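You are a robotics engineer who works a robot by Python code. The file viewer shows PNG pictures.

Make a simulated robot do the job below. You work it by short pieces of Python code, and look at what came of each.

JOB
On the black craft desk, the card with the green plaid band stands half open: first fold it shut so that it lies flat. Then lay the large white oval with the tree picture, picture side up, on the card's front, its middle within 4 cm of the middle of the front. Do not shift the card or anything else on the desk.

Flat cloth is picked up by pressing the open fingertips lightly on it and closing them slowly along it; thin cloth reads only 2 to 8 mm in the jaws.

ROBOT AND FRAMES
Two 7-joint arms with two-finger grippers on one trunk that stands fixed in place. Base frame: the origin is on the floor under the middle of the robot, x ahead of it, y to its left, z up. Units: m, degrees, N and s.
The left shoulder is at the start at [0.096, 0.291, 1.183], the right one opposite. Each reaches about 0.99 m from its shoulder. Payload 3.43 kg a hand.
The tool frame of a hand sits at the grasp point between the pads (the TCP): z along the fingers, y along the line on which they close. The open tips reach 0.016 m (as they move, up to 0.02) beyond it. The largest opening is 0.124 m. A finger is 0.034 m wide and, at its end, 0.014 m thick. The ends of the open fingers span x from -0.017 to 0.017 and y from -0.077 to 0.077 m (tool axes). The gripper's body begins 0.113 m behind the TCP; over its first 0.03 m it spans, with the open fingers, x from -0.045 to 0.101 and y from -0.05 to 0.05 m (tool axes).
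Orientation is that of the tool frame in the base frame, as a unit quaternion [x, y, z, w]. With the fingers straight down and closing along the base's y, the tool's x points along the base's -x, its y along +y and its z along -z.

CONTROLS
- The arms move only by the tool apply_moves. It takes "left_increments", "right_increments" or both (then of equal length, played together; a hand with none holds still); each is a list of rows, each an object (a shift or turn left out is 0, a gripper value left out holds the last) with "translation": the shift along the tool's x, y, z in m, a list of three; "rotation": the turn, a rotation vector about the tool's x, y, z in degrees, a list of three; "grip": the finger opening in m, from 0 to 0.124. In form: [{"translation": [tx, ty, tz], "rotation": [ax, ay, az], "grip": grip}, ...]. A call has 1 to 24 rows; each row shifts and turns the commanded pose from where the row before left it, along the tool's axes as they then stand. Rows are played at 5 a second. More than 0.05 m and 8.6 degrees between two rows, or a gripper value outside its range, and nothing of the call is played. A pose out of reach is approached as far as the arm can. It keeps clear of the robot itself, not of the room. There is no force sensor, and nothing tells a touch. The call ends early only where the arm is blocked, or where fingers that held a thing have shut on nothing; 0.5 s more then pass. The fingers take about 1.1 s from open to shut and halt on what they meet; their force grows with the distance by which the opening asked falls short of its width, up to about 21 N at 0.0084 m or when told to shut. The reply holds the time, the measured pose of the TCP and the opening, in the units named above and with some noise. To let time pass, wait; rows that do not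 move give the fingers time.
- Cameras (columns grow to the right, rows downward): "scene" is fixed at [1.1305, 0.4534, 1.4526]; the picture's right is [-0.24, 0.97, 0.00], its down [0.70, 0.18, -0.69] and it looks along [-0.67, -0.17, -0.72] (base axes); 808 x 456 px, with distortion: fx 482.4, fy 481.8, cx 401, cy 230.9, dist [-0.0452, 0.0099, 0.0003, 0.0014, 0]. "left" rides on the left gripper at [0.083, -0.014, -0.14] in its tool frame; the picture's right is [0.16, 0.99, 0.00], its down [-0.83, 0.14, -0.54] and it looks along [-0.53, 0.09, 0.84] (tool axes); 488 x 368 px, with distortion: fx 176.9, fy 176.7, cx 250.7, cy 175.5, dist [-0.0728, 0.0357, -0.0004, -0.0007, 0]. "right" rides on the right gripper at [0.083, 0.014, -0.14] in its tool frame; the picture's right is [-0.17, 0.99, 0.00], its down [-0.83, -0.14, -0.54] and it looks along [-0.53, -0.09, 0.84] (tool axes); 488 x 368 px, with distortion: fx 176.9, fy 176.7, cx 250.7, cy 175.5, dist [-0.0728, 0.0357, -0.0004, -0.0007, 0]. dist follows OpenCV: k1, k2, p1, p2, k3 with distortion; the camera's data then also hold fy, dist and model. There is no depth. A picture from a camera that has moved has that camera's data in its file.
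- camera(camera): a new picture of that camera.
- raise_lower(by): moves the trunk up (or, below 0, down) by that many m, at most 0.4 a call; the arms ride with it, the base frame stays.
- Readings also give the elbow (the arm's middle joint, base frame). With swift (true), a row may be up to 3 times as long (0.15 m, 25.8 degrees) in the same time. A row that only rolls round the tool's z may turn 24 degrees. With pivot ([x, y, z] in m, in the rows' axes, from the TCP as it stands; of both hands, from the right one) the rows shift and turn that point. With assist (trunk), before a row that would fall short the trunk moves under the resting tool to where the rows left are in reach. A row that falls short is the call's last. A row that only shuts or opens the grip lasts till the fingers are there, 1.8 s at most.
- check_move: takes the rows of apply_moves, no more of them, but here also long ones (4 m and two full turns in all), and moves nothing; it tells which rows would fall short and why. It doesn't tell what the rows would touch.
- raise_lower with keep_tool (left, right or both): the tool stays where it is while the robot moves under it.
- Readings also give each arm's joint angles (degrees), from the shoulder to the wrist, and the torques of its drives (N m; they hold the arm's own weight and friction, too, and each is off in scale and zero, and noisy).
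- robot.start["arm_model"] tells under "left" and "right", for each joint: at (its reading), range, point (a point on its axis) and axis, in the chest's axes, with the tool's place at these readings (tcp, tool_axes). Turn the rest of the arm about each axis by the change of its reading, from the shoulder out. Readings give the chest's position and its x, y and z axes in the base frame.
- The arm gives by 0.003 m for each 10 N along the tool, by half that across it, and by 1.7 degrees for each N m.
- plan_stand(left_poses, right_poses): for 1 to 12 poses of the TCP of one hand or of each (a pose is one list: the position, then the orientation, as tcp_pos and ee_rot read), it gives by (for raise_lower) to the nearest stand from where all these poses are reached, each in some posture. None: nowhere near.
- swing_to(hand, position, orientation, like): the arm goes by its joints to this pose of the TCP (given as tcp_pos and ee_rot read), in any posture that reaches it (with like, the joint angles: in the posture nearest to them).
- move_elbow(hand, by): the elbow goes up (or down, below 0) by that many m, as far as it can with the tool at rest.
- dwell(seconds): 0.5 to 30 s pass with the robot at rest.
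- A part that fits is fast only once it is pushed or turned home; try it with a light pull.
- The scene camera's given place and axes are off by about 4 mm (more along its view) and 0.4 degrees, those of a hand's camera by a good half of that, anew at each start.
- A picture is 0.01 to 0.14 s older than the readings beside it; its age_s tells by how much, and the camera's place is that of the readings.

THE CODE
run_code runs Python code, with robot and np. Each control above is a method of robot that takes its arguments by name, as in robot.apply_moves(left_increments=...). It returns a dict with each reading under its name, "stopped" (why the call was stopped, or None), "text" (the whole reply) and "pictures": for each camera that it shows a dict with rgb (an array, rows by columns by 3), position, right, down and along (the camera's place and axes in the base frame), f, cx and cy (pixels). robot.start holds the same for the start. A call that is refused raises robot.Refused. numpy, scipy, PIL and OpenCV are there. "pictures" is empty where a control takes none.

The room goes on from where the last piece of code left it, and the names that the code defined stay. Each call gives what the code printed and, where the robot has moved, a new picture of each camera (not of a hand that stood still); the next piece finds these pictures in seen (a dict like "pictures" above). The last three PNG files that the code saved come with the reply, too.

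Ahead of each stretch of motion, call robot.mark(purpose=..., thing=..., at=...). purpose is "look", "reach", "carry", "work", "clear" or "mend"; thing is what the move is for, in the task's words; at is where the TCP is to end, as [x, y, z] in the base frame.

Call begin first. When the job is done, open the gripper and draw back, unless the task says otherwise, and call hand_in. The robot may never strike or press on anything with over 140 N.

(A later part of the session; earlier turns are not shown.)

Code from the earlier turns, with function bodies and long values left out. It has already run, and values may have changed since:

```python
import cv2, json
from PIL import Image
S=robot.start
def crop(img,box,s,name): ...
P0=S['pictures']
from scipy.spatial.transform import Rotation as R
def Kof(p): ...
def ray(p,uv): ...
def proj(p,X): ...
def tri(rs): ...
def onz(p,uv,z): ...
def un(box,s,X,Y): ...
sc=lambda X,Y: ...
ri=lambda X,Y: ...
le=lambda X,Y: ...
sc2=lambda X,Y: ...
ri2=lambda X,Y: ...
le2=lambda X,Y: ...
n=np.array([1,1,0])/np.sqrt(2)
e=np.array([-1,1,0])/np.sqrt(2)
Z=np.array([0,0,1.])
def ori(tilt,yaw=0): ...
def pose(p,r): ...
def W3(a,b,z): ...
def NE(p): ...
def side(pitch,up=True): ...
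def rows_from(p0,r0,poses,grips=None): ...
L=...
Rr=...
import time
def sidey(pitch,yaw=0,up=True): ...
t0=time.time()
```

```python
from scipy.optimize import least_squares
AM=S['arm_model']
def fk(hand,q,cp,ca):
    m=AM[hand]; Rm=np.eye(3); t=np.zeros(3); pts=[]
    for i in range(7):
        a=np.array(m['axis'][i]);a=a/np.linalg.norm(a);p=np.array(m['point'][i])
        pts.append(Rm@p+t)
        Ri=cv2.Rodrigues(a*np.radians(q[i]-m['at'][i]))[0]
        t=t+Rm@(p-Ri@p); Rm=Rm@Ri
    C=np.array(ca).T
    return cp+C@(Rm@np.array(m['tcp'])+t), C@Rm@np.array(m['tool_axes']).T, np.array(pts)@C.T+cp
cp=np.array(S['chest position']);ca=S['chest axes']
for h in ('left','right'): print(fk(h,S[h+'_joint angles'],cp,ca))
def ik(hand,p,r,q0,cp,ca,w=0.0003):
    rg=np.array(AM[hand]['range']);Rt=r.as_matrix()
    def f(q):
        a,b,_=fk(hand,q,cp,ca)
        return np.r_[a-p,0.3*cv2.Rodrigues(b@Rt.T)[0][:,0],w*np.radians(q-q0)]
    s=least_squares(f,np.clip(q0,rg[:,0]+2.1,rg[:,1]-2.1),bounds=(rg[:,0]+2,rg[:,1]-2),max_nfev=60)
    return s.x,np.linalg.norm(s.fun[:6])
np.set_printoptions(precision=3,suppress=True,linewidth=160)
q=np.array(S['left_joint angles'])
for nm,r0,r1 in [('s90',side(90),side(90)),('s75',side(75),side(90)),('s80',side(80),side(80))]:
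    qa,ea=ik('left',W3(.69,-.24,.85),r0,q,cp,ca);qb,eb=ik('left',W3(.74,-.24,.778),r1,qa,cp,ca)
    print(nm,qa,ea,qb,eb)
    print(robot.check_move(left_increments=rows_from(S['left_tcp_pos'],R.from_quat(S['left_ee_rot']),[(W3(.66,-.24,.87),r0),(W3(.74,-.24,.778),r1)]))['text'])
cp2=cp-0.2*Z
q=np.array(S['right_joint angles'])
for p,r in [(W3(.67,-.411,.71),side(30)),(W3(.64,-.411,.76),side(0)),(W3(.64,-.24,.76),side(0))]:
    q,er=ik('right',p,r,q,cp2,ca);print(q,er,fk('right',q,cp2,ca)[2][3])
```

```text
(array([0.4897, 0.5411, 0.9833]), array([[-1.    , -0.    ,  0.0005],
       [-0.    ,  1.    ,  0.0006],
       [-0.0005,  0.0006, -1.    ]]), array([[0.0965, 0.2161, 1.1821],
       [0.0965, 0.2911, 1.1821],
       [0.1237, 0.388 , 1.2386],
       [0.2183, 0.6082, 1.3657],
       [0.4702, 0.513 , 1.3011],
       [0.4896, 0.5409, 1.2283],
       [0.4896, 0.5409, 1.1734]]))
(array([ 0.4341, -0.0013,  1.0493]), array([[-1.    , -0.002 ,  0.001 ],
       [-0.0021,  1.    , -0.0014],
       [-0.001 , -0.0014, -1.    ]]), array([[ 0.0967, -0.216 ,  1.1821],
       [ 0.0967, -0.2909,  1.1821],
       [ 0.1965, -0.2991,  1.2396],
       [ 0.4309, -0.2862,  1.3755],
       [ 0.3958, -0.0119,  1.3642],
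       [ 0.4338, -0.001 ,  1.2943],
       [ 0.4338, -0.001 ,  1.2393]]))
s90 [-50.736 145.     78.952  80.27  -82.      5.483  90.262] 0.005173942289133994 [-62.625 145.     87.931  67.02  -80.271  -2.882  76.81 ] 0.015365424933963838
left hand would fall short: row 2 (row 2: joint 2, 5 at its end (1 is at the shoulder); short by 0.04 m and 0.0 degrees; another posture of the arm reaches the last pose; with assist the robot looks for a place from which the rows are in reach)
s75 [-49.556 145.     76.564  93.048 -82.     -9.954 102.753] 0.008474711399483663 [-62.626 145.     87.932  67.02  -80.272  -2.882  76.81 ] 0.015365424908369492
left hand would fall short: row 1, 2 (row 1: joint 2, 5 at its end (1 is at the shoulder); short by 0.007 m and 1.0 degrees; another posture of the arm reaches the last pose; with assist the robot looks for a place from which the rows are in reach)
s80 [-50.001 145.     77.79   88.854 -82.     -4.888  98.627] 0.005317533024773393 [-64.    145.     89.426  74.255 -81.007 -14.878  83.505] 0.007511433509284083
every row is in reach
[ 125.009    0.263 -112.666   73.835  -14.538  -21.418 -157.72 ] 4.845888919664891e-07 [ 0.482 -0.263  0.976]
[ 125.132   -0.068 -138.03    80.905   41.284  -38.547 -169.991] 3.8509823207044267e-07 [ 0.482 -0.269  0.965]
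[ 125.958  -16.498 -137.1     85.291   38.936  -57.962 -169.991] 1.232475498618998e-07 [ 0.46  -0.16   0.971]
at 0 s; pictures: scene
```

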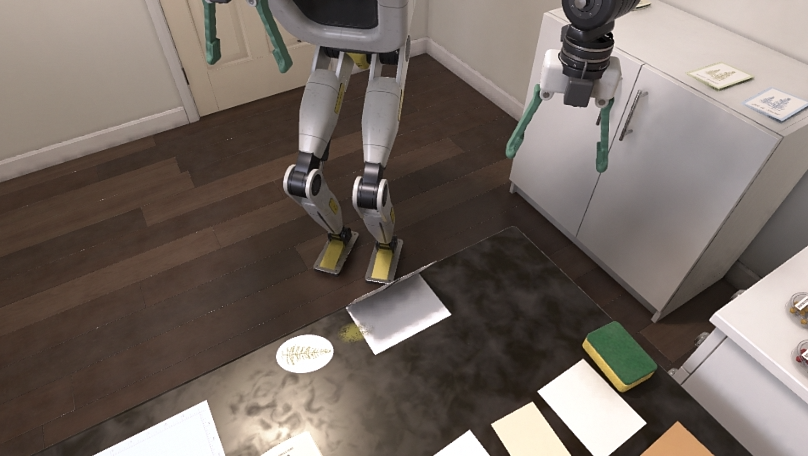

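```python
rng=np.random.default_rng(0)
def margin(h,q):
    rg=np.array(AM[h]['range']);return np.minimum(q-rg[:,0],rg[:,1]-q).min()
def sols(h,p,r,cp,ca,N=40):
    rg=np.array(AM[h]['range']);out=[]
    for i in range(N):
        q,er=ik(h,p,r,rng.uniform(rg[:,0],rg[:,1]),cp,ca)
        if er<1e-3: out.append((margin(h,q),q))
    out.sort(key=lambda x:-x[0]);return out
np.set_printoptions(precision=2,suppress=True,linewidth=160)
for nm,h,p,r in [('L70','left',W3(.69,-.24,.85),side(70)),('L85end','left',W3(.74,-.24,.778),side(85)),('Rplace','right',W3(.64,-.24,.76),side(0)),('Rpick','right',W3(.64,-.411,.76),side(0)),('Rdrag','right',W3(.67,-.411,.71),side(30))]:
    print(nm)
    for m_,q in sols(h,p,r,cp2,ca)[:12]: print('  ',round(m_),q.round(),fk(h,q,cp2,ca)[2][3])
```

```text
L70
   4 [ 163.   26. -122.   95.  -80.   14.  106.] [0.38 0.44 1.19]
   3 [ 167.   24. -129.   96.  -74.   17.  108.] [0.38 0.43 1.21]
   3 [ 163.   27. -122.   95.  -81.   13.  106.] [0.39 0.44 1.19]
   3 [ 162.   27. -121.   95.  -81.   13.  106.] [0.39 0.44 1.19]
   3 [ 162.   27. -121.   95.  -81.   13.  106.] [0.39 0.44 1.19]
   2 [ 162.   27. -121.   95.  -82.   13.  106.] [0.39 0.44 1.19]
L85end
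   10 [ 154.   27. -127.   76.  -74.   26.   89.] [0.41 0.45 1.14]
   8 [ 159.   24. -139.   79.  -63.   32.   95.] [0.41 0.43 1.17]
   7 [159. -16. 138.  81.  53.  37. 160.] [0.42 0.2  1.18]
   6 [158. -17. 136.  81.  55.  36. 161.] [0.42 0.2  1.17]
   6 [158. -17. 135.  80.  56.  35. 162.] [0.42 0.2  1.17]
   4 [155. -19. 129.  79.  62.  33. 165.] [0.43 0.19 1.16]
   4 [154. -19. 128.  79.  63.  32. 166.] [0.43 0.19 1.15]
   3 [ 149.   29. -119.   74.  -81.   20.   86.] [0.42 0.46 1.12]
   3 [ 149.   29. -119.   74.  -81.   20.   86.] [0.42 0.46 1.12]
   3 [ 149.   29. -118.   74.  -81.   20.   86.] [0.42 0.46 1.12]
   3 [ 149.   29. -118.   74.  -81.   20.   86.] [0.42 0.46 1.12]
   3 [ 149.   29. -118.   74.  -81.   20.   86.] [0.42 0.46 1.12]
Rplace
   19 [  94.   -4. -100.   86.   36.  -38.  142.] [ 0.42 -0.23  0.79]
   19 [ 83.  -4. -87.  86.  30. -33. 129.] [ 0.39 -0.23  0.73]
   18 [ 80.  -5. -82.  87.  28. -31. 125.] [ 0.37 -0.23  0.72]
   16 [ 71.  -7. -71.  87.  22. -28. 114.] [ 0.33 -0.21  0.68]
   16 [ 70.  -7. -71.  87.  21. -27. 113.] [ 0.33 -0.21  0.68]
   16 [ 70.  -7. -70.  87.  21. -27. 112.] [ 0.32 -0.21  0.68]
   10 [ 59. -13. -57.  88.  12. -25.  99.] [ 0.27 -0.18  0.66]
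   6 [ 53. -17. -49.  88.   7. -24.  91.] [ 0.24 -0.15  0.65]
   5 [ 53. -18. -48.  88.   6. -23.  90.] [ 0.23 -0.15  0.65]
   4 [ 127.  -17. -138.   85.   38.  -59. -168.] [ 0.46 -0.16  0.98]
   4 [ 51. -19. -46.  88.   5. -23.  88.] [ 0.22 -0.14  0.65]
   3 [ 50. -20. -45.  88.   4. -23.  86.] [ 0.22 -0.14  0.65]
Rpick
   32 [ 83.   9. -70.  84.  10. -19. 135.] [ 0.39 -0.32  0.74]
   31 [ 80.   8. -66.  84.   8. -18. 132.] [ 0.38 -0.31  0.73]
   30 [ 80.   7. -65.  84.   7. -18. 132.] [ 0.38 -0.31  0.72]
   30 [ 79.   7. -64.  84.   7. -18. 130.] [ 0.38 -0.31  0.72]
   30 [ 78.   7. -62.  84.   6. -18. 129.] [ 0.38 -0.31  0.72]
   29 [ 78.   6. -62.  84.   5. -18. 129.] [ 0.37 -0.31  0.71]
   29 [ 77.   6. -61.  84.   5. -18. 128.] [ 0.37 -0.3   0.71]
   28 [ 76.   5. -58.  84.   3. -18. 126.] [ 0.37 -0.3   0.71]
   24 [ 93.  11. -86.  83.  19. -21. 148.] [ 0.43 -0.33  0.79]
   24 [ 70.   1. -47.  84.  -4. -18. 117.] [ 0.34 -0.27  0.68]
   19 [ 65.  -4. -39.  84.  -9. -19. 109.] [ 0.32 -0.24  0.67]
   5 [ 58. -18. -18.  83. -22. -23.  91.] [ 0.27 -0.16  0.66]
Rdrag
   22 [ 91.  -1. -56.  72. -31. -38. 148.] [ 0.43 -0.26  0.79]
   21 [ 90.  -2. -54.  72. -31. -39. 146.] [ 0.42 -0.25  0.78]
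   20 [ 87.  -3. -51.  72. -31. -41. 142.] [ 0.42 -0.25  0.77]
   20 [ 87.  -3. -50.  72. -31. -41. 141.] [ 0.41 -0.24  0.77]
   18 [ 85.  -5. -47.  72. -31. -42. 137.] [ 0.41 -0.24  0.76]
   18 [ 84.  -5. -45.  72. -31. -43. 136.] [ 0.4  -0.23  0.76]
   18 [ 84.  -5. -45.  72. -31. -43. 135.] [ 0.4  -0.23  0.76]
   18 [ 127.   -1. -116.   74.  -13.  -21. -154.] [ 0.48 -0.26  0.99]
   17 [ 84.  -6. -44.  72. -31. -44. 134.] [ 0.4  -0.23  0.75]
   16 [ 135.   -6. -131.   74.   -6.  -19. -140.] [ 0.47 -0.22  1.03]
   15 [ 81.  -8. -40.  72. -30. -46. 128.] [ 0.39 -0.22  0.74]
   15 [ 80.  -8. -39.  72. -30. -46. 127.] [ 0.39 -0.21  0.74]
at 0 s; pictures: none, as the robot has not moved
```

```python
R0=R.from_quat(S['left_ee_rot'])
def lori(yaw,tilt,az):
    ax=np.array([np.sin(np.radians(az)),-np.cos(np.radians(az)),0])
    return R.from_rotvec(ax*np.radians(tilt))*R.from_euler('z',yaw,degrees=True)*R.from_quat([0,1,0,0])
q=np.array(S['left_joint angles'])
for yaw,tilt,az in [(0,20,0),(0,30,0),(0,20,45),(0,20,90),(0,20,-45),(0,35,-30),(0,30,45),(0,35,70)]:
    r=lori(yaw,tilt,az)
    qa,ea=ik('left',W3(.69,-.22,.85),r,q,cp,ca);qb,eb=ik('left',W3(.74,-.22,.778),r,qa,cp,ca)
    print(yaw,tilt,az,r.apply([0,0,1]),qa.round(),round(ea,4),qb.round(),round(eb,4))
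print('right fold')
for p,r in [(W3(.68,-.25,.84),side(20,False)),(W3(.73,-.25,.777),side(30,False)),(W3(.73,-.25,.777),side(40,False))]:
    print(robot.plan_stand(right_poses=[pose(p,r)])['text'])
    for m_,q_ in sols('right',p,r,cp2,ca,20)[:3]: print('  ',round(m_),q_.round(),fk('right',q_,cp2,ca)[2][3])
```

```text
0 20 0 [ 0.34  0.   -0.94] [-35. 137.  52. 108. -54.  -9. 152.] 0.0 [-39. 141.  42.  96. -40.  -7. 145.] 0.0
0 30 0 [ 0.5   0.   -0.87] [-30. 137.  43. 115. -44. -22. 154.] 0.0 [-37. 140.  35. 104. -30. -21. 146.] 0.0
0 20 45 [ 0.24  0.24 -0.94] [-47. 145.  72.  99. -82. -14. 154.] 0.0026 [-58. 145.  75.  85. -76. -20. 141.] 0.0
0 20 90 [ 0.    0.34 -0.94] [-44. 145.  68.  94. -82.  -3. 147.] 0.0545 [-58. 145.  77.  80. -82. -13. 135.] 0.0504
0 20 -45 [ 0.24 -0.24 -0.94] [-36. 131.  54. 101. -47.   7. 142.] 0.0 [-43. 135.  47.  88. -36.  10. 136.] 0.0
0 35 -30 [ 0.5  -0.29 -0.82] [-29. 125.  38. 113. -24. -10. 140.] 0.0 [-38. 131.  31. 100. -11.  -5. 136.] 0.0
0 30 45 [ 0.35  0.35 -0.87] [-46. 145.  68. 106. -82. -24. 161.] 0.0198 [-63. 145.  80.  90. -82. -35. 147.] 0.0026
0 35 70 [ 0.2   0.54 -0.82] [-44. 145.  64. 103. -82. -19. 156.] 0.0788 [-59. 145.  74.  89. -82. -30. 144.] 0.0632
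right fold
by: -0.1
   15 [116.  -8. -85.  84. -25. -46.   9.] [ 0.47 -0.21  0.93]
   15 [114.  -8. -83.  84. -25. -47.   6.] [ 0.47 -0.21  0.92]
   15 [118.  -8. -87.  84. -25. -45.  12.] [ 0.47 -0.21  0.94]
by: -0.1
   5 [112. -18. -80.  61. -32. -38.   1.] [ 0.45 -0.14  0.91]
   5 [110. -18. -78.  61. -32. -39.  -2.] [ 0.45 -0.14  0.9 ]
   5 [105. -18. -71.  62. -30. -42. -11.] [ 0.44 -0.14  0.88]
by: None
at 0 s; pictures: scene
```

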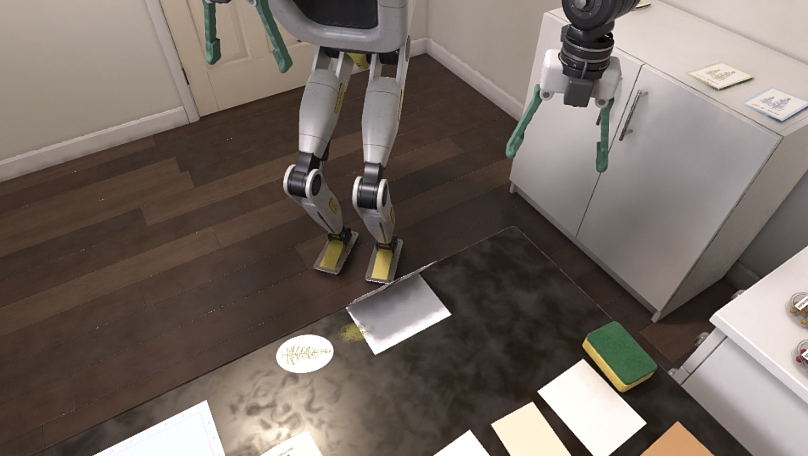

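```python
np.set_printoptions(precision=4,suppress=True,linewidth=160)
from scipy.spatial.transform import Slerp
def tipc(w):
    y=w/2+0.007; return y, 0.013-(y-0.038)**2/0.26
def support(r,m,w=0.0,hw=0.015):
    mt=r.inv().apply(m); y,zc=tipc(w)
    d=np.array([0,mt[1],mt[2]]);d/=np.linalg.norm(d)
    return r.apply(np.array([np.sign(mt[0])*hw,np.sign(mt[1])*y,zc])+0.007*d)
def mvec(th): return np.sin(np.radians(th))*n-np.cos(np.radians(th))*Z
def uvec(th): return np.cos(np.radians(th))*n+np.sin(np.radians(th))*Z
def foldpath(r,H,th0,rad):
    p=H+rad*uvec(th0)-support(r,mvec(th0));out={}
    for th in np.arange(th0,-3.01,-0.25):
        out[round(float(th),2)]=p.copy()
        c=p+support(r,mvec(th-.125))-H
        cn,cz=c@n,c[2]
        p=p+np.radians(.25)*(cz*n-cn*Z)
    return out
RF=lori(-45,25,0)
H=W3(0.6635,-0.23,0.759)
FP=foldpath(RF,H,60,0.088)
for th in (60,45,30,15,0): print(th,FP[th],NE(FP[th]),NE(FP[th]+support(RF,mvec(th))))
pre=FP[60]-0.02*mvec(60)
qa,ea=ik('left',pre,RF,np.array(S['left_joint angles']),cp,ca);qb,eb=ik('left',FP[0],RF,qa,cp,ca);print(qa.round(),ea,qb.round(),eb)
CMD={h:(np.array(S[h+'_tcp_pos']),R.from_quat(S[h+'_ee_rot'])) for h in ('left','right')}
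print(robot.check_move(left_increments=rows_from(*CMD['left'],[(pre,RF)]+[(FP[t],RF) for t in (60,45,30,15,0)]))['text'])
def ease(N): 
    t=np.arange(1,N+1)/N; return 0.5-0.5*np.cos(np.pi*t)
def line(a,b,N,ctrl=None):
    sl=Slerp([0,1],R.concatenate([a[1],b[1]]));out=[]
    for s in ease(N):
        s=min(s,1.0)
        p=a[0]+(b[0]-a[0])*s if ctrl is None else (1-s)**2*a[0]+2*s*(1-s)*ctrl+s*s*b[0]
        out.append((p,sl(s)))
    return out
def report(h,r):
    p=np.array(r[h+'_tcp_pos']);rr=R.from_quat(r[h+'_ee_rot'])
    print(h,'stopped',r['stopped'],'NE',NE(p),'err mm',(NE(p)-NE(CMD[h][0]))*1000,'rot err',(rr*CMD[h][1].inv()).as_rotvec(degrees=True).round(2),'w',r[h+'_width'])
    print(' q',r[h+'_joint angles'],'tau',r[h+'_joint torques'],'chest',r['chest position'])
def go(h,poses,grips=None,**kw):
    global last
    last=robot.apply_moves(**{h+'_increments':rows_from(*CMD[h],poses,grips)},**kw)
    CMD[h]=(np.array(poses[-1][0]),poses[-1][1]);report(h,last);return last
def mark(pu,th,at): robot.mark(purpose=pu,thing=th,at=[float(v) for v in at])
```

```text
60 [0.6589 0.3187 0.8492] [ 0.6912 -0.2406  0.8492] [ 0.7075 -0.23    0.8352]
45 [0.6717 0.3315 0.8354] [ 0.7093 -0.2406  0.8354] [ 0.7245 -0.2304  0.82  ]
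30 [0.6813 0.3411 0.8178] [ 0.7229 -0.2406  0.8178] [ 0.7366 -0.2307  0.8012]
15 [0.6871 0.3469 0.7982] [ 0.7312 -0.2406  0.7982] [ 0.7298 -0.2315  0.7768]
0 [0.6888 0.3486 0.7807] [ 0.7335 -0.2406  0.7807] [ 0.7302 -0.2315  0.759 ]
[-41. 136.  64. 111. -61. -18. 109.] 5.08019990831307e-07 [-49. 136.  59.  98. -48. -18.  95.] 6.865484319625253e-07
every row is in reach
at 0 s; pictures: scene
```

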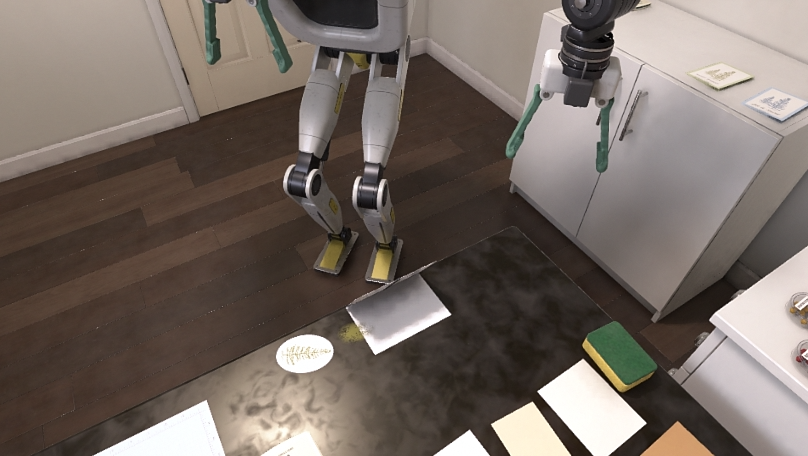

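```python
mark('reach',"the card's front",pre)
ps=line(CMD['left'],(pre,RF),12)
r=go('left',ps,[0.0]*12)
P1={k:robot.camera(camera=k)['pictures'][k] for k in ('scene','left','right')}
crop(P1['left']['rgb'],(100,60,400,300),4,'a.png')
crop(P1['scene']['rgb'],(300,190,500,370),5,'b.png')
```

```text
left stopped None NE [ 0.6736 -0.2413  0.8594] err mm [-0.3233 -0.7111  0.2068] rot err [ 0.17  0.05 -0.  ] w 0.0
 q [-33.6, 140.0, 51.6, 111.4, -52.7, -15.6, 111.8] tau [22.53, 3.74, 11.66, -1.64, 0.22, -0.66, -0.02] chest [0.0799, 0.0001, 1.1936]
at 3 s; pictures: scene, left, a.png, b.png
```

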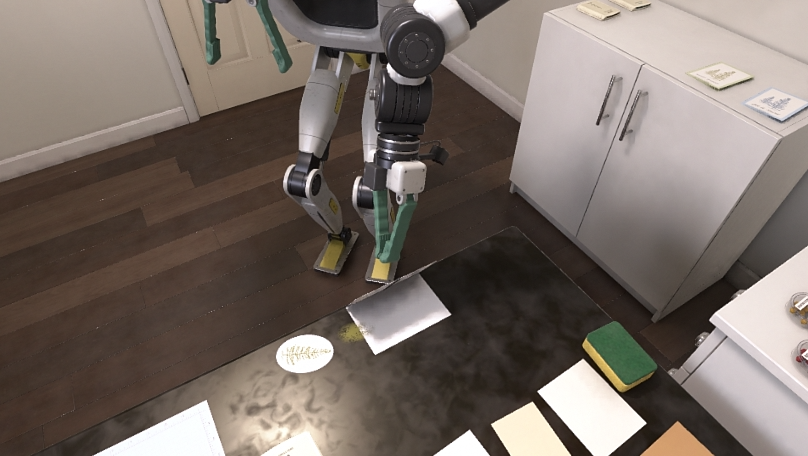

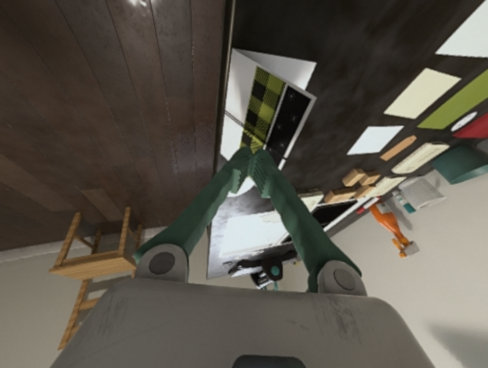

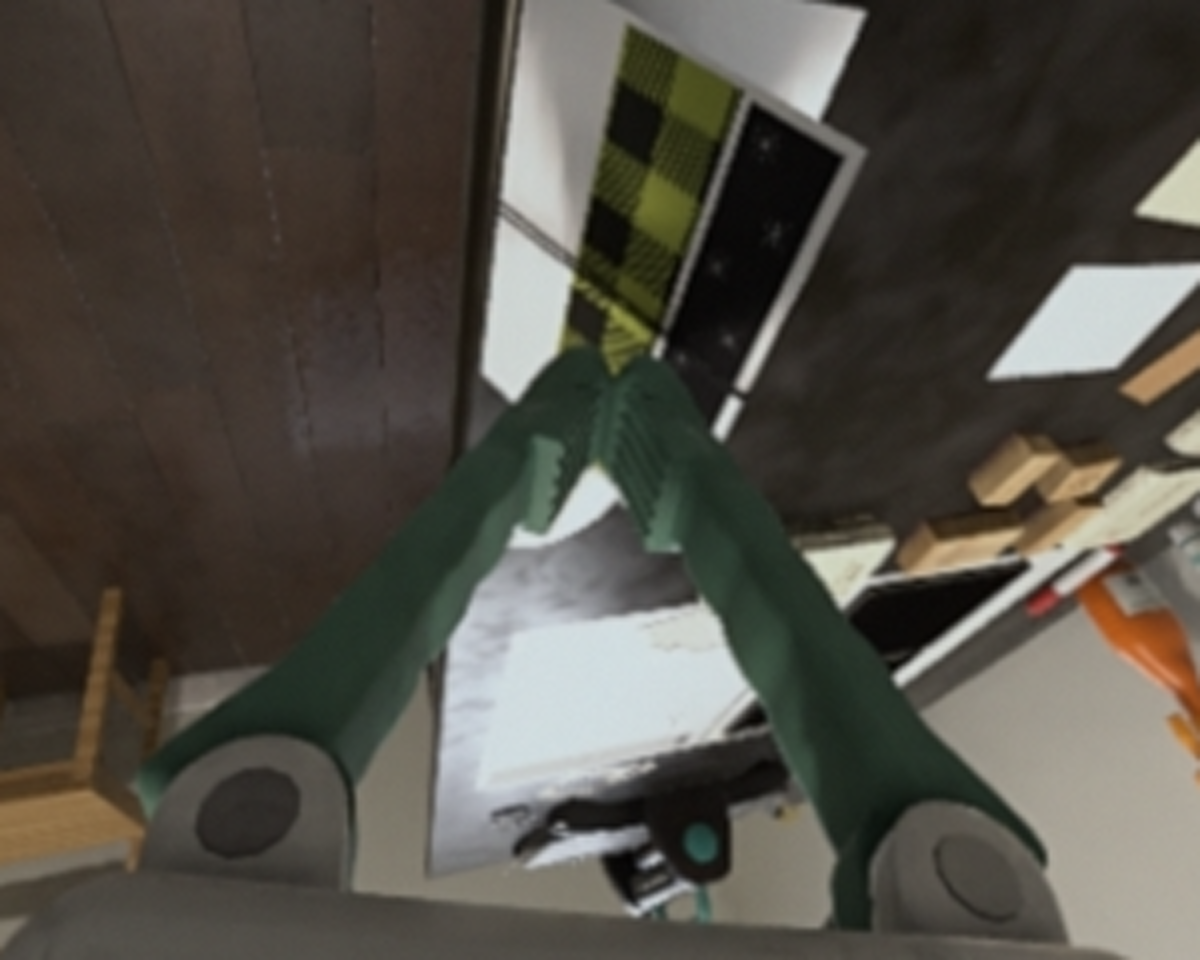

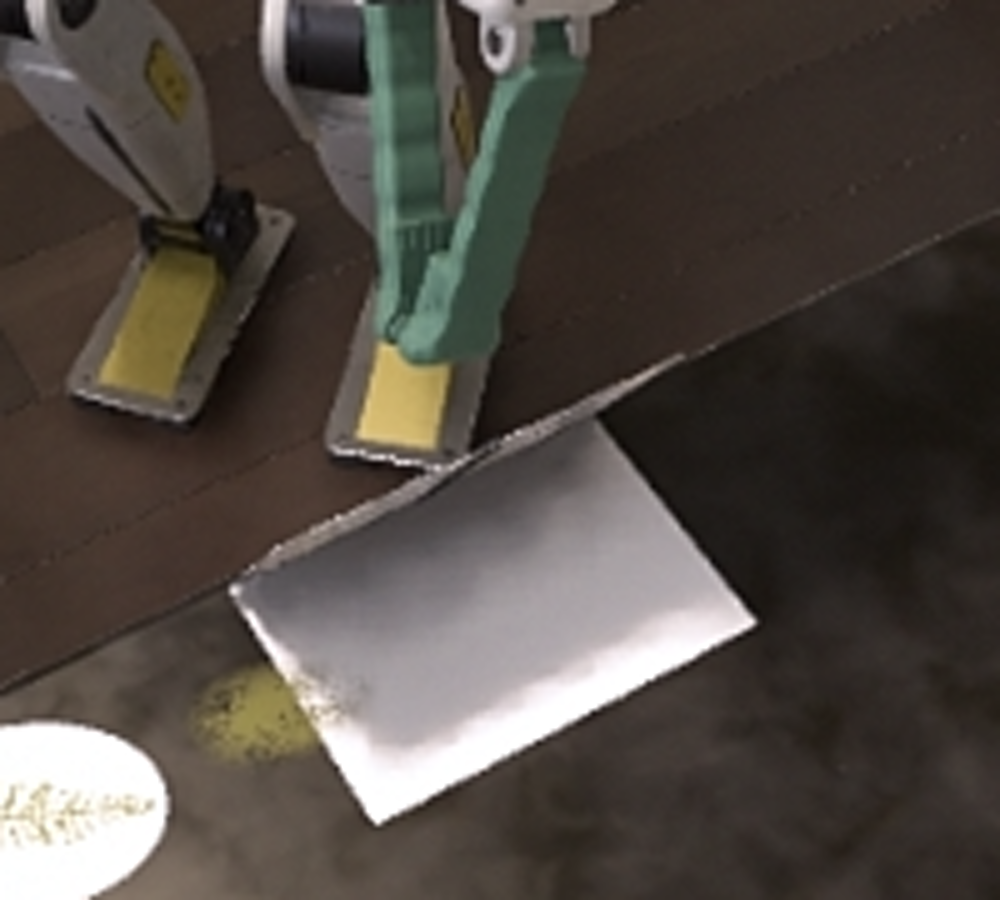

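```python
def avg(k,N=4):
    ps=[robot.camera(camera=k)['pictures'][k] for i in range(N)]
    p=dict(ps[0]);p['rgb']=np.mean([q['rgb'].astype(float) for q in ps],0).round().astype(np.uint8)
    for a in ('position','right','down','along'): p[a]=np.mean([q[a] for q in ps],0)
    return p
P1['left']=avg('left')
crop(P1['left']['rgb'],(205,35,335,185),7,'a.png')
```

```text
at 3 s; pictures: a.png
```

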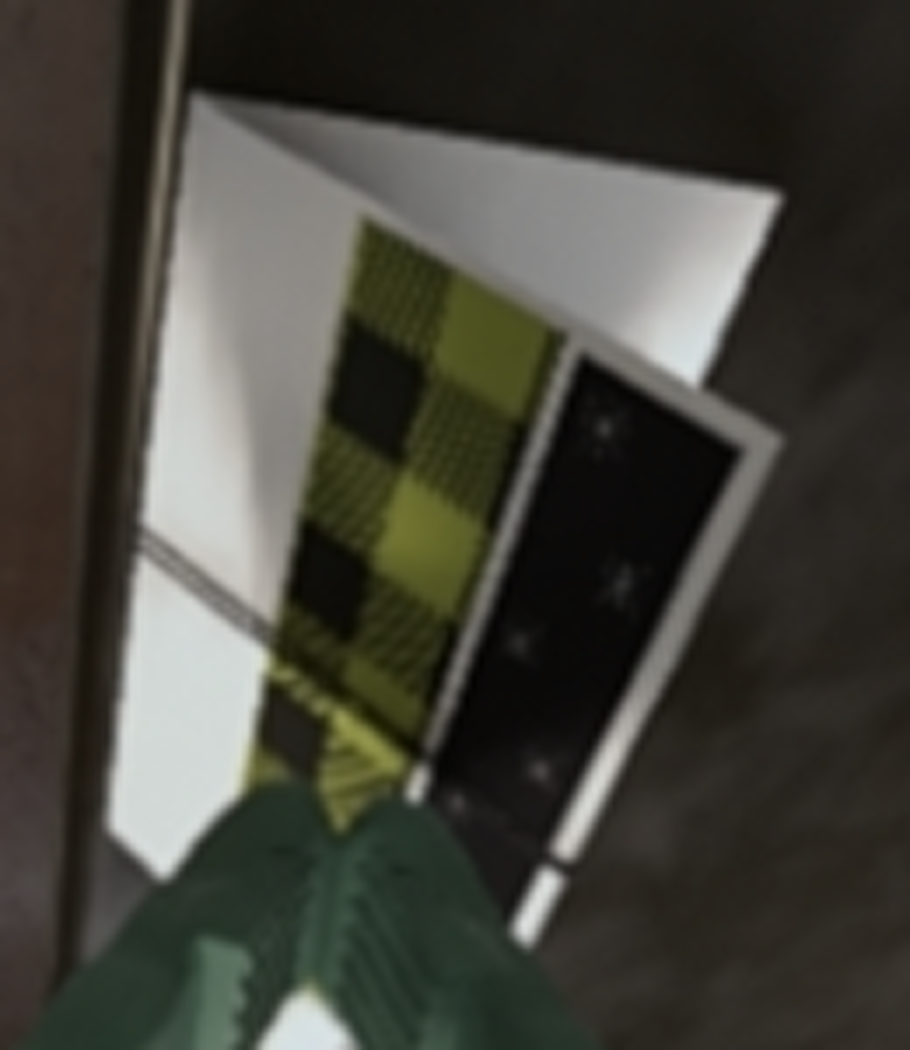

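```python
l1=lambda X,Y: ray(P1['left'],un((205,35),7,X,Y))
def T(nm,rs):
    X,er=tri(rs);print(nm,NE(X),er);return X
T('B',[l1(193,91),sc(797,168),le(537,137),ri(621,143)])
T('B',[l1(193,91),le(537,137)])
T('A',[l1(107,830),sc(432,340),le(272,360)])
T('C',[l1(785,191),sc(957,373),le(765,355)])
T('C',[l1(785,191),le(765,355)])
T('E',[l1(787,437),sc(884,104),ri(888,340)])
l1b=lambda X,Y: ray(P1['left'],un((100,60),4,X,Y))
T('w1',[l1b(1073,265),sc2(209,689),ri2(476,351),le2(259,402)])
T('w1',[l1b(1073,265),le2(259,402)])
T('w2',[l1b(987,379),le2(161,463)])
T('w3',[l1b(1135,213),le2(313,392)])
for zz in (.756,.759):
  for q in [(193,91),(107,830),(785,191),(178,30),(152,300)]: print(NE(onz(P1['left'],un((205,35),7,*q),zz)))
def overlay(p,tcp,rot,w,box,s,name,extra=None):
    im=cv2.resize(np.ascontiguousarray(p['rgb'][box[1]:box[3],box[0]:box[2]]),None,fx=s,fy=s,interpolation=cv2.INTER_CUBIC)
    y,zc=tipc(w);pts=[]
    for sx in (-1,1):
        for sy in (-1,1):
            for a in np.radians(np.arange(0,360,20)): pts.append([sx*.017,sy*y+.007*np.cos(a),zc+.007*np.sin(a)])
    for arr,col in ((tcp+rot.apply(pts),(255,0,0)),(extra,(0,160,255))):
        if arr is None: continue
        for u in proj(p,arr):
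            cv2.circle(im,(int((u[0]-box[0]+.5)*s),int((u[1]-box[1]+.5)*s)),2,col,-1)
    Image.fromarray(im).save(name)
tp=np.array(r['left_tcp_pos']);tr=R.from_quat(r['left_ee_rot'])
overlay(P1['left'],tp,tr,0,(210,130,300,210),10,'a.png')
overlay(P1['scene'],tp,tr,0,(360,225,420,280),14,'b.png')
```

```text
B [ 0.6647 -0.1687  0.7586] [0.005, 0.0027, 0.002, 0.0031]
B [ 0.6676 -0.1757  0.747 ] [0.0017, 0.0017]
A [ 0.6647 -0.3148  0.7606] [0.0008, 0.0008, 0.001]
C [ 0.7675 -0.1691  0.7585] [0.0043, 0.002, 0.0029]
C [ 0.7726 -0.1747  0.7481] [0.0018, 0.0018]
E [ 0.7145 -0.1699  0.85  ] [0.0024, 0.0019, 0.0006]
w1 [ 0.9389 -0.2573  0.7543] [0.0034, 0.0023, 0.0026, 0.0014]
w1 [ 0.94   -0.261   0.7515] [0.001, 0.001]
w2 [ 0.9442 -0.336   0.7532] [0.0002, 0.0002]
w3 [ 0.9492 -0.2317  0.7529] [0.001, 0.001]
[ 0.6672 -0.1742  0.756 ]
[ 0.6664 -0.32    0.756 ]
[ 0.7687 -0.174   0.756 ]
[ 0.6642 -0.1673  0.756 ]
[ 0.6644 -0.2035  0.756 ]
[ 0.6665 -0.1734  0.759 ]
[ 0.6657 -0.3171  0.759 ]
[ 0.7665 -0.1732  0.759 ]
[ 0.6635 -0.1667  0.759 ]
[ 0.6638 -0.2023  0.759 ]
at 3 s; pictures: a.png, b.png
```

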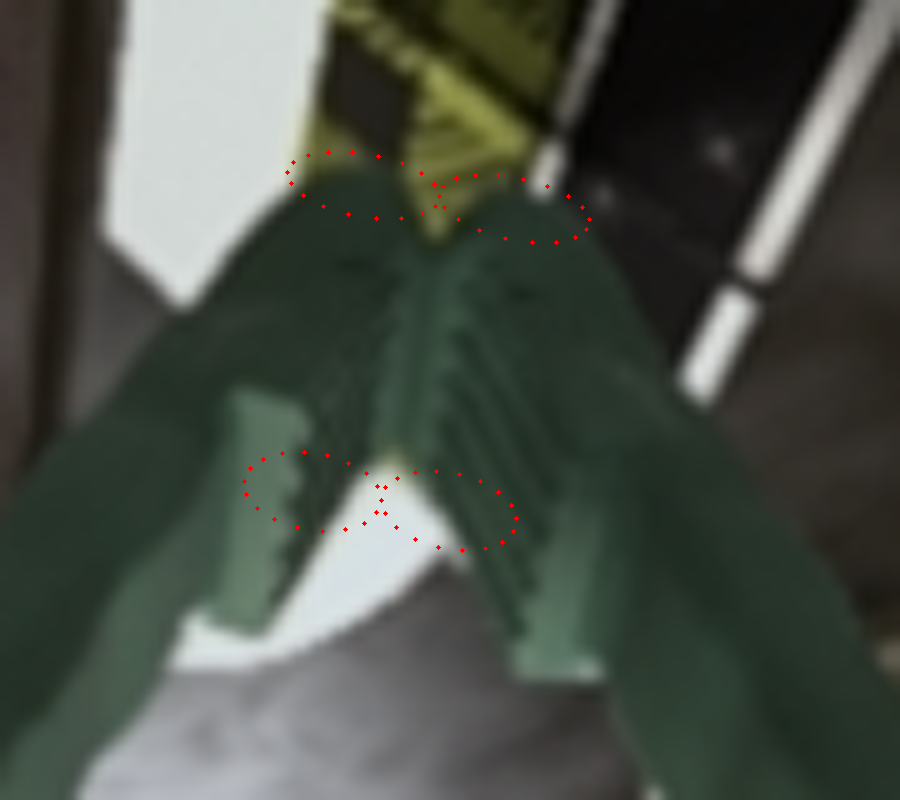

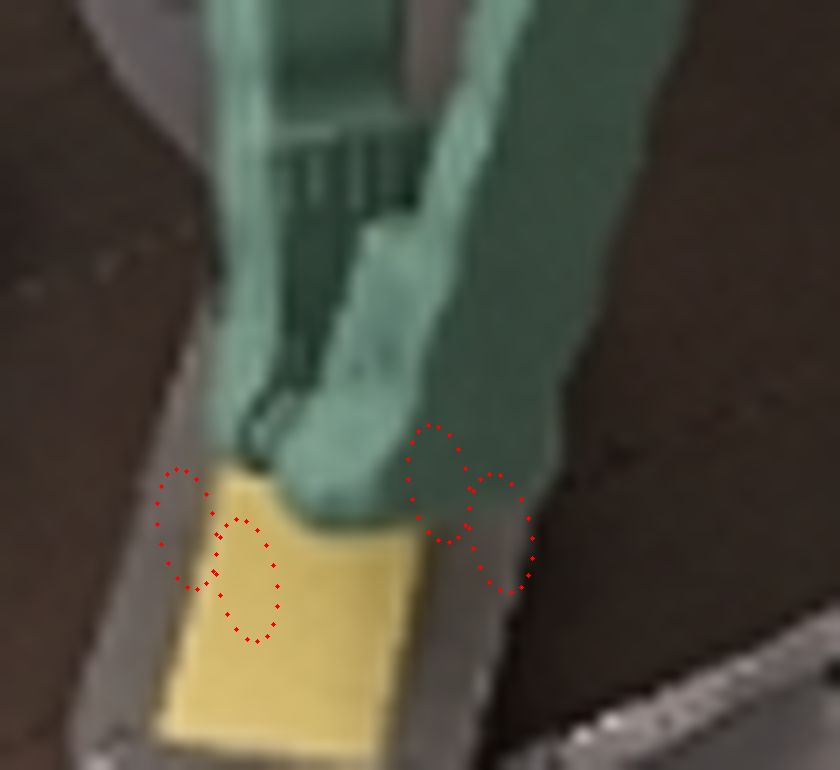

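```python
def tile(items,name,s=10,h=24):
    ims=[]
    for img,(u,v) in items:
        pad=cv2.copyMakeBorder(img,h,h,h,h,cv2.BORDER_CONSTANT)
        ims.append(cv2.resize(pad[v:v+2*h,u:u+2*h],None,fx=s,fy=s,interpolation=cv2.INTER_CUBIC))
    while len(ims)%3: ims.append(np.zeros_like(ims[0]))
    Image.fromarray(np.vstack([np.hstack(ims[i:i+3]) for i in range(0,len(ims),3)])).save(name)
P1['scene']=avg('scene');P1['right']=avg('right')
tile([(P1['left']['rgb'],(162,262)),(P1['left']['rgb'],(344,279)),(P1['right']['rgb'],(157,292)),(P1['right']['rgb'],(360,276)),(P1['scene']['rgb'],(405,195)),(P1['scene']['rgb'],(388,250))],'a.png',8,24)
crop(P1['left']['rgb'],(330,0,488,200),6,'b.png')
```

```text
at 3 s; pictures: a.png, b.png
```

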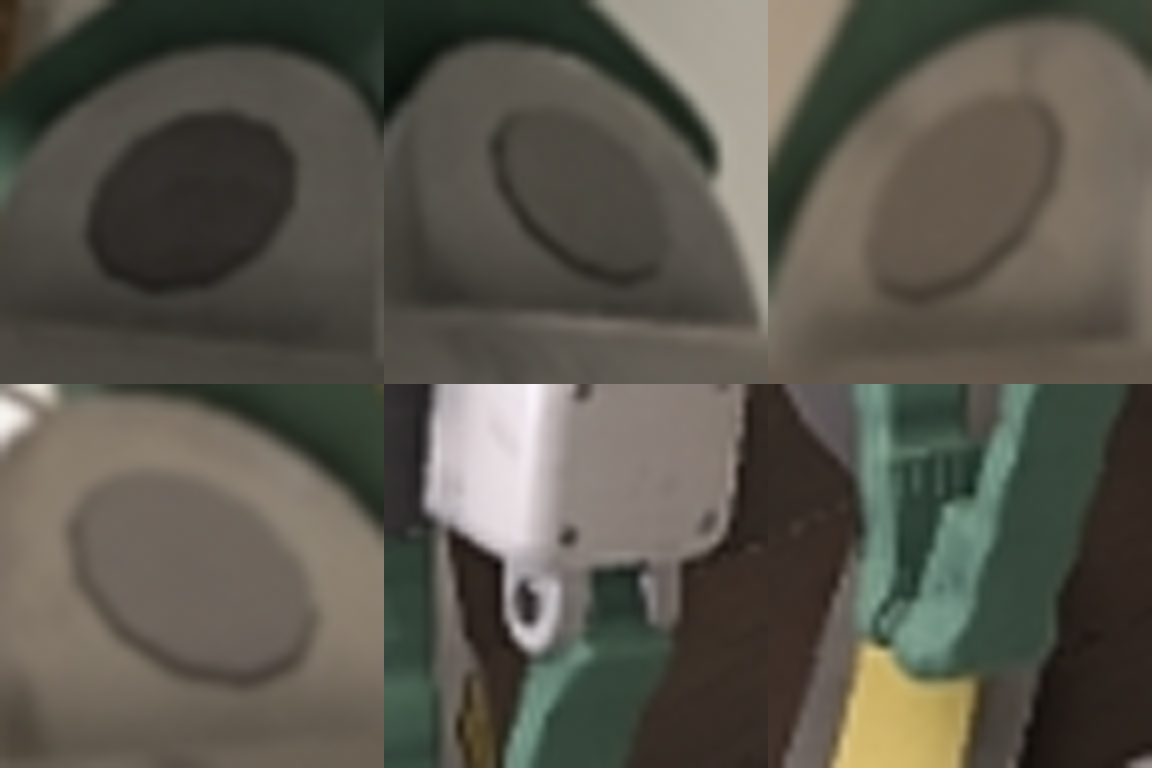

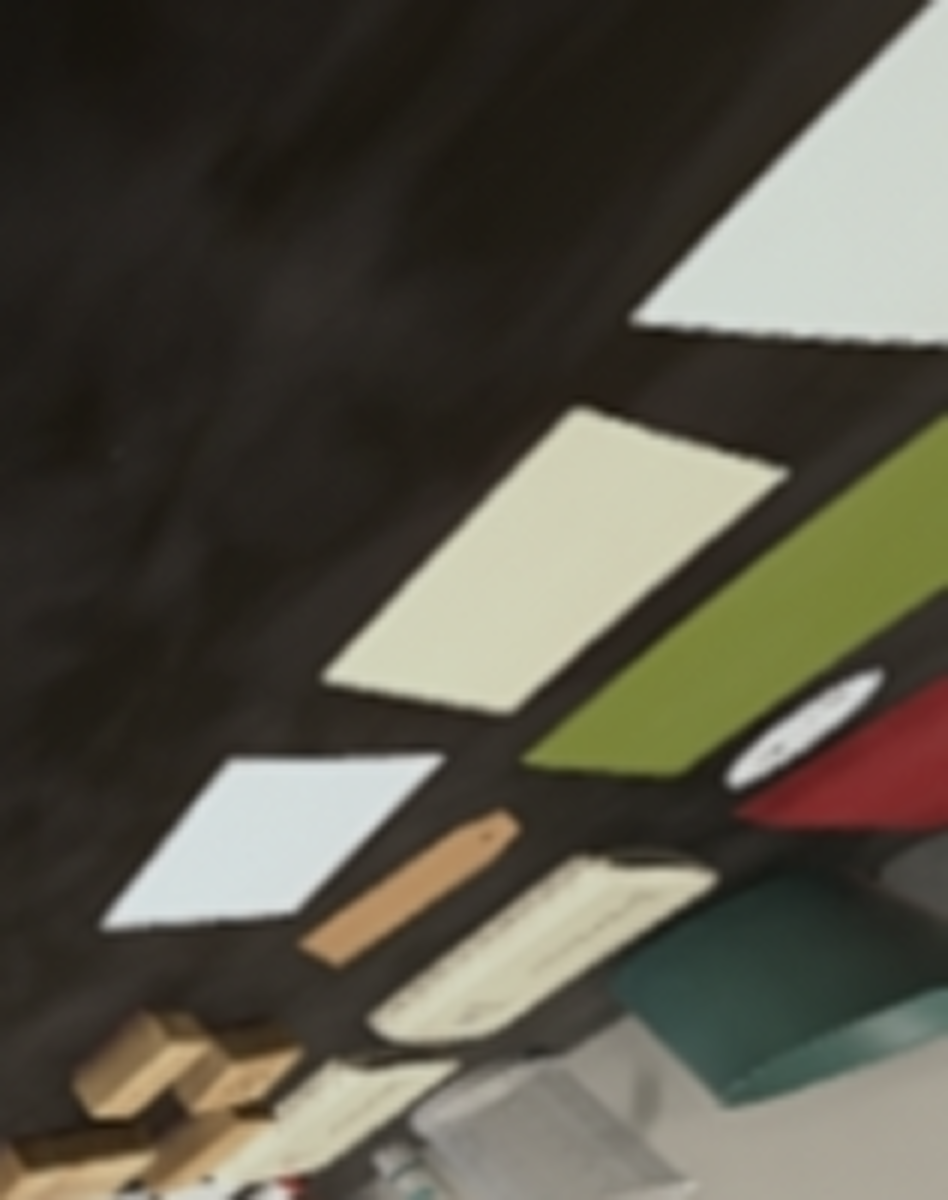

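```python
def corr(p,x):
    M=np.stack([p['right'],p['down'],p['along']],1)
    U,_,Vt=np.linalg.svd(M);M=U@Vt
    q=dict(p);q['position']=p['position']+M@x[:3]
    M2=M@cv2.Rodrigues(np.array(x[3:6],float))[0]
    q['right'],q['down'],q['along']=M2.T;return q
def tcp_of(r,h): return np.array(r[h+'_tcp_pos']),R.from_quat(r[h+'_ee_rot'])
V={'s':('scene',P0['scene']),'l0':('left',P0['left']),'r0':('right',P1['right']),'l1':('left',P1['left'])}
OBS=[]
def add(v,box,s,**pts):
    for k,q in pts.items(): OBS.append((v,k,np.array(un(box,s,*q))))
add('s',(260,240),5,A=(432,340),B=(797,168),C=(957,373),D=(578,576),E=(884,104),F=(475,297))
add('r0',(300,125),7,B=(621,143),E=(888,340),F=(503,606))
add('l0',(85,125),7,B=(537,137),A=(272,360),F=(258,617),C=(765,355))
add('l1',(205,35),7,B=(193,91),A=(107,830),C=(785,191),E=(787,437))
add('s',(400,200),3,p1=(412,575),p2=(549,476),p3=(741,669),p4=(399,605),p5=(273,672),p6=(209,689))
add('r0',(330,150),6,p1=(712,222),p4=(688,244),p5=(531,329),p6=(476,351),p7=(356,431),p8=(571,420),p9=(452,494),p10=(763,341),p11=(611,414))
add('l0',(170,160),6,p1=(452,318),p2=(627,217),p3=(762,370),p4=(440,337),p5=(313,392),p6=(259,402),p7=(161,463),p8=(388,498),p9=(289,550),p10=(540,453),p11=(421,499))
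add('l1',(330,0),6,p1=(627,323),p4=(577,405),p5=(319,683),p6=(230,758),p7=(98,930),p8=(447,755),p9=(297,913),p10=(793,471),p11=(508,715))
# tool-fixed points: (picture, camera, tcp pose, name, sign y, uv)
rl=robot.camera(camera='left');rr_=robot.camera(camera='right')
tl=lambda c,X,Y: np.array(un((c[0]-24,c[1]-24),8,X%384,Y%384))
TOBS=[(rl['pictures']['left'],'left',tcp_of(rl,'left'),1,-1,tl((162,262),192,202)),
(rl['pictures']['left'],'left',tcp_of(rl,'left'),1,1,tl((344,279),580,195)),
(rr_['pictures']['right'],'right',tcp_of(rr_,'right'),1,-1,tl((157,292),964,198)),
(rr_['pictures']['right'],'right',tcp_of(rr_,'right'),1,1,tl((360,276),193,579)),
(P0['scene'],'scene',tcp_of(rl,'left'),-1,1,tl((405,195),529,602)),
(P0['scene'],'scene',tcp_of(S,'left'),-1,-1,np.array(un((490,40),7,393,382))),
(P0['scene'],'scene',tcp_of(S,'left'),-1,1,np.array(un((490,40),7,781,435))),
(P0['scene'],'scene',tcp_of(S,'right'),-1,1,np.array(un((185,0),8,533,14)))]
ci={'scene':0,'left':6,'right':12}
FLAT={'C':.001,'D':.001,'A':.001,'B':.001}
def BA():
    global CX,PT,ZD
    names=sorted({k for _,k,_ in OBS})
    x0=np.r_[np.zeros(18),.017,.038,-.105,.756,np.concatenate([ (tri([ray(V[v][1],u) for v,kk,u in OBS if kk==k])[0] if sum(kk==k for _,kk,_ in OBS)>1 else [onz(V[v][1],u,.757) for v,kk,u in OBS if kk==k][0]) for k in names])]
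    hv=[v for v in V if v!='s'];nb=len(x0);x0=np.r_[x0,np.zeros(6*len(hv))]
    sg=np.r_[.003,.003,.006,[np.radians(.3)]*3,([.002,.002,.003]+[np.radians(.2)]*3)*2]
    def f(x):
        cams={v:corr(p,x[ci[c]:ci[c]+6]+(x[nb+6*hv.index(v):nb+6*hv.index(v)+6] if v in hv else 0)) for v,(c,p) in V.items()}
        P={k:x[22+3*i:25+3*i] for i,k in enumerate(names)}
        res=[x[:18]/sg,[(x[18]-.017)/.004],x[nb:]/np.tile([.0004]*3+[np.radians(.08)]*3,len(hv))]
        for v in V:
            o=[(k,u) for vv,k,u in OBS if vv==v]
            res.append(((proj(cams[v],np.array([P[k] for k,_ in o]))-np.array([u for _,u in o]))/.4).ravel())
        for p,c,(tp,tr),sx,sy,u in TOBS:
            res.append((proj(corr(p,x[ci[c]:ci[c]+6]),tp+tr.apply([sx*x[18],sy*x[19],x[20]]))[0]-u)/.6)
        res.append([(P[k][2]-x[21]-FLAT.get(k,.0005))/.0005 for k in names if k[0]=='p' or k in FLAT])
        return np.concatenate(res)
    s=least_squares(f,x0,x_scale=0.001,loss='soft_l1',f_scale=2);x=s.x
    sd=np.sqrt(np.diag(np.linalg.inv(s.jac.T@s.jac)))
    CX={c:x[i:i+6] for c,i in ci.items()};PT={k:x[22+3*i:25+3*i] for i,k in enumerate(names)};ZD=x[21]
    print('rms',np.sqrt(np.mean(s.fun**2)),np.abs(s.fun).max(),'pivot',x[18:21],'desk',ZD,sd[21])
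    for c in CX: print(c,CX[c][:3]*1000,np.degrees(CX[c][3:]))
    for k in names:
        if k[0]!='p': print(k,NE(PT[k]))
BA()
```

```text
Traceback (most recent call last):
  File "code16", line 24, in <module>
    TOBS=[(rl['pictures']['left'],'left',tcp_of(rl,'left'),1,-1,tl((162,262),192,202)),
                                         ~~~~~~^^^^^^^^^^^
  File "code16", line 8, in tcp_of
    def tcp_of(r,h): return np.array(r[h+'_tcp_pos']),R.from_quat(r[h+'_ee_rot'])
                                     ~^^^^^^^^^^^^^^
KeyError: 'left_tcp_pos'
at 3 s; pictures: none, as the robot has not moved
```

```python
print(rl.keys(),r['pictures'].keys())
TOBS=[(P1['left'],'left',tcp_of(r,'left'),1,-1,tl((162,262),192,202)),
(P1['left'],'left',tcp_of(r,'left'),1,1,tl((344,279),580,195)),
(P1['right'],'right',tcp_of(r,'right'),1,-1,tl((157,292),964,198)),
(P1['right'],'right',tcp_of(r,'right'),1,1,tl((360,276),193,579)),
(P0['scene'],'scene',tcp_of(r,'left'),-1,1,tl((405,195),529,602)),
(P0['scene'],'scene',tcp_of(S,'left'),-1,-1,np.array(un((490,40),7,393,382))),
(P0['scene'],'scene',tcp_of(S,'left'),-1,1,np.array(un((490,40),7,781,435))),
(P0['scene'],'scene',tcp_of(S,'right'),-1,1,np.array(un((185,0),8,533,14)))]
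for p,c,(tp,tr),_,_,_ in TOBS[:4:2]+[(P0['left'],0,tcp_of(S,'left'),0,0,0),(P0['right'],0,tcp_of(S,'right'),0,0,0)]:
    print(tr.inv().apply(p['position']-tp),tr.inv().apply(np.array(p['along'])))
ci={'scene':0,'left':6,'right':12}
FLAT={'C':.001,'D':.001,'A':.001,'B':.001}
def BA():
    global CX,PT,ZD
    names=sorted({k for _,k,_ in OBS})
    x0=np.r_[np.zeros(18),.017,.038,-.105,.756,np.concatenate([ (tri([ray(V[v][1],u) for v,kk,u in OBS if kk==k])[0] if sum(kk==k for _,kk,_ in OBS)>1 else [onz(V[v][1],u,.757) for v,kk,u in OBS if kk==k][0]) for k in names])]
    hv=[v for v in V if v!='s'];nb=len(x0);x0=np.r_[x0,np.zeros(6*len(hv))]
    sg=np.r_[.003,.003,.006,[np.radians(.3)]*3,([.002,.002,.003]+[np.radians(.2)]*3)*2]
    def f(x):
        cams={v:corr(p,x[ci[c]:ci[c]+6]+(x[nb+6*hv.index(v):nb+6*hv.index(v)+6] if v in hv else 0)) for v,(c,p) in V.items()}
        P={k:x[22+3*i:25+3*i] for i,k in enumerate(names)}
        res=[x[:18]/sg,[(x[18]-.017)/.004],x[nb:]/np.tile([.0004]*3+[np.radians(.08)]*3,len(hv))]
        for v in V:
            o=[(k,u) for vv,k,u in OBS if vv==v]
            res.append(((proj(cams[v],np.array([P[k] for k,_ in o]))-np.array([u for _,u in o]))/.4).ravel())
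        for p,c,(tp,tr),sx,sy,u in TOBS:
            res.append((proj(corr(p,x[ci[c]:ci[c]+6]),tp+tr.apply([sx*x[18],sy*x[19],x[20]]))[0]-u)/.6)
        res.append([(P[k][2]-x[21]-FLAT.get(k,.0005))/.0005 for k in names if k[0]=='p' or k in FLAT])
        return np.concatenate(res)
    s=least_squares(f,x0,x_scale=0.001,loss='soft_l1',f_scale=2,max_nfev=40);x=s.x
    sd=np.sqrt(np.diag(np.linalg.inv(s.jac.T@s.jac)))
    CX={c:x[i:i+6] for c,i in ci.items()};PT={k:x[22+3*i:25+3*i] for i,k in enumerate(names)};ZD=x[21]
    print('rms',np.sqrt(np.mean(s.fun**2)),np.abs(s.fun).max(),'pivot',x[18:21],'desk',ZD,sd[21])
    for c in CX: print(c,CX[c][:3]*1000,np.degrees(CX[c][3:]))
    for k in names:
        if k[0]!='p': print(k,NE(PT[k]))
BA()
```

```text
dict_keys(['stopped', 'text', 'taken', 'pictures']) dict_keys([])
[ 0.0823 -0.0138 -0.1399] [-0.5309  0.0909  0.8425]
[ 0.0851  0.0158 -0.1375] [-0.5319 -0.09    0.842 ]
[ 0.0825 -0.0149 -0.1405] [-0.5322  0.0879  0.8421]
[ 0.085   0.0159 -0.1375] [-0.5317 -0.09    0.8421]
rms 0.6936374588795324 2.2199030647828977 pivot [ 0.0134  0.0381 -0.1046] desk 0.7493356287806318 0.0018678199459563536
scene [ 0.4145  6.6375 -2.1535] [-0.3127 -0.3847  0.0125]
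left [-0.948   0.6165 -2.6666] [-0.1468  0.1096 -0.0733]
right [-4.2979  3.1942  3.8109] [-0.0685 -0.1125  0.0014]
A [ 0.6665 -0.3253  0.7509]
B [ 0.6672 -0.1751  0.7502]
C [ 0.7722 -0.175   0.7504]
D [ 0.7725 -0.324   0.7503]
E [ 0.7202 -0.1757  0.842 ]
F [ 0.7204 -0.3258  0.8421]
at 3 s; pictures: none, as the robot has not moved
```

```python
H=W3(0.667,-0.236,0.7512)
FP=foldpath(RF,H,60,0.089)
mark('work',"fold the card shut",FP[0])
a=CMD['left'][0]
pts=[a+(FP[60]-a)*s for s in (.2,.5,.78)]+[FP[t] for t in (60,56,52,48,44,40,36,32,28,24,20,16,12.5,9.5,7.5,6.5)]
r=go('left',[(p,RF) for p in pts])
P2={k:avg(k) for k in ('scene','left')}
crop(P2['left']['rgb'],(130,10,350,210),5,'a.png')
crop(P2['scene']['rgb'],(260,240,480,400),5,'b.png')
```

```text
left stopped None NE [ 0.7379 -0.2462  0.7814] err mm [0.3779 0.3392 0.7786] rot err [0.25 0.   0.12] w 0.0
 q [-43.1, 140.8, 48.0, 96.4, -41.4, -14.4, 99.5] tau [23.63, 3.27, 11.3, -2.24, 0.42, -0.44, -0.11] chest [0.0799, 0.0001, 1.1936]
at 7 s; pictures: scene, left, a.png, b.png
```

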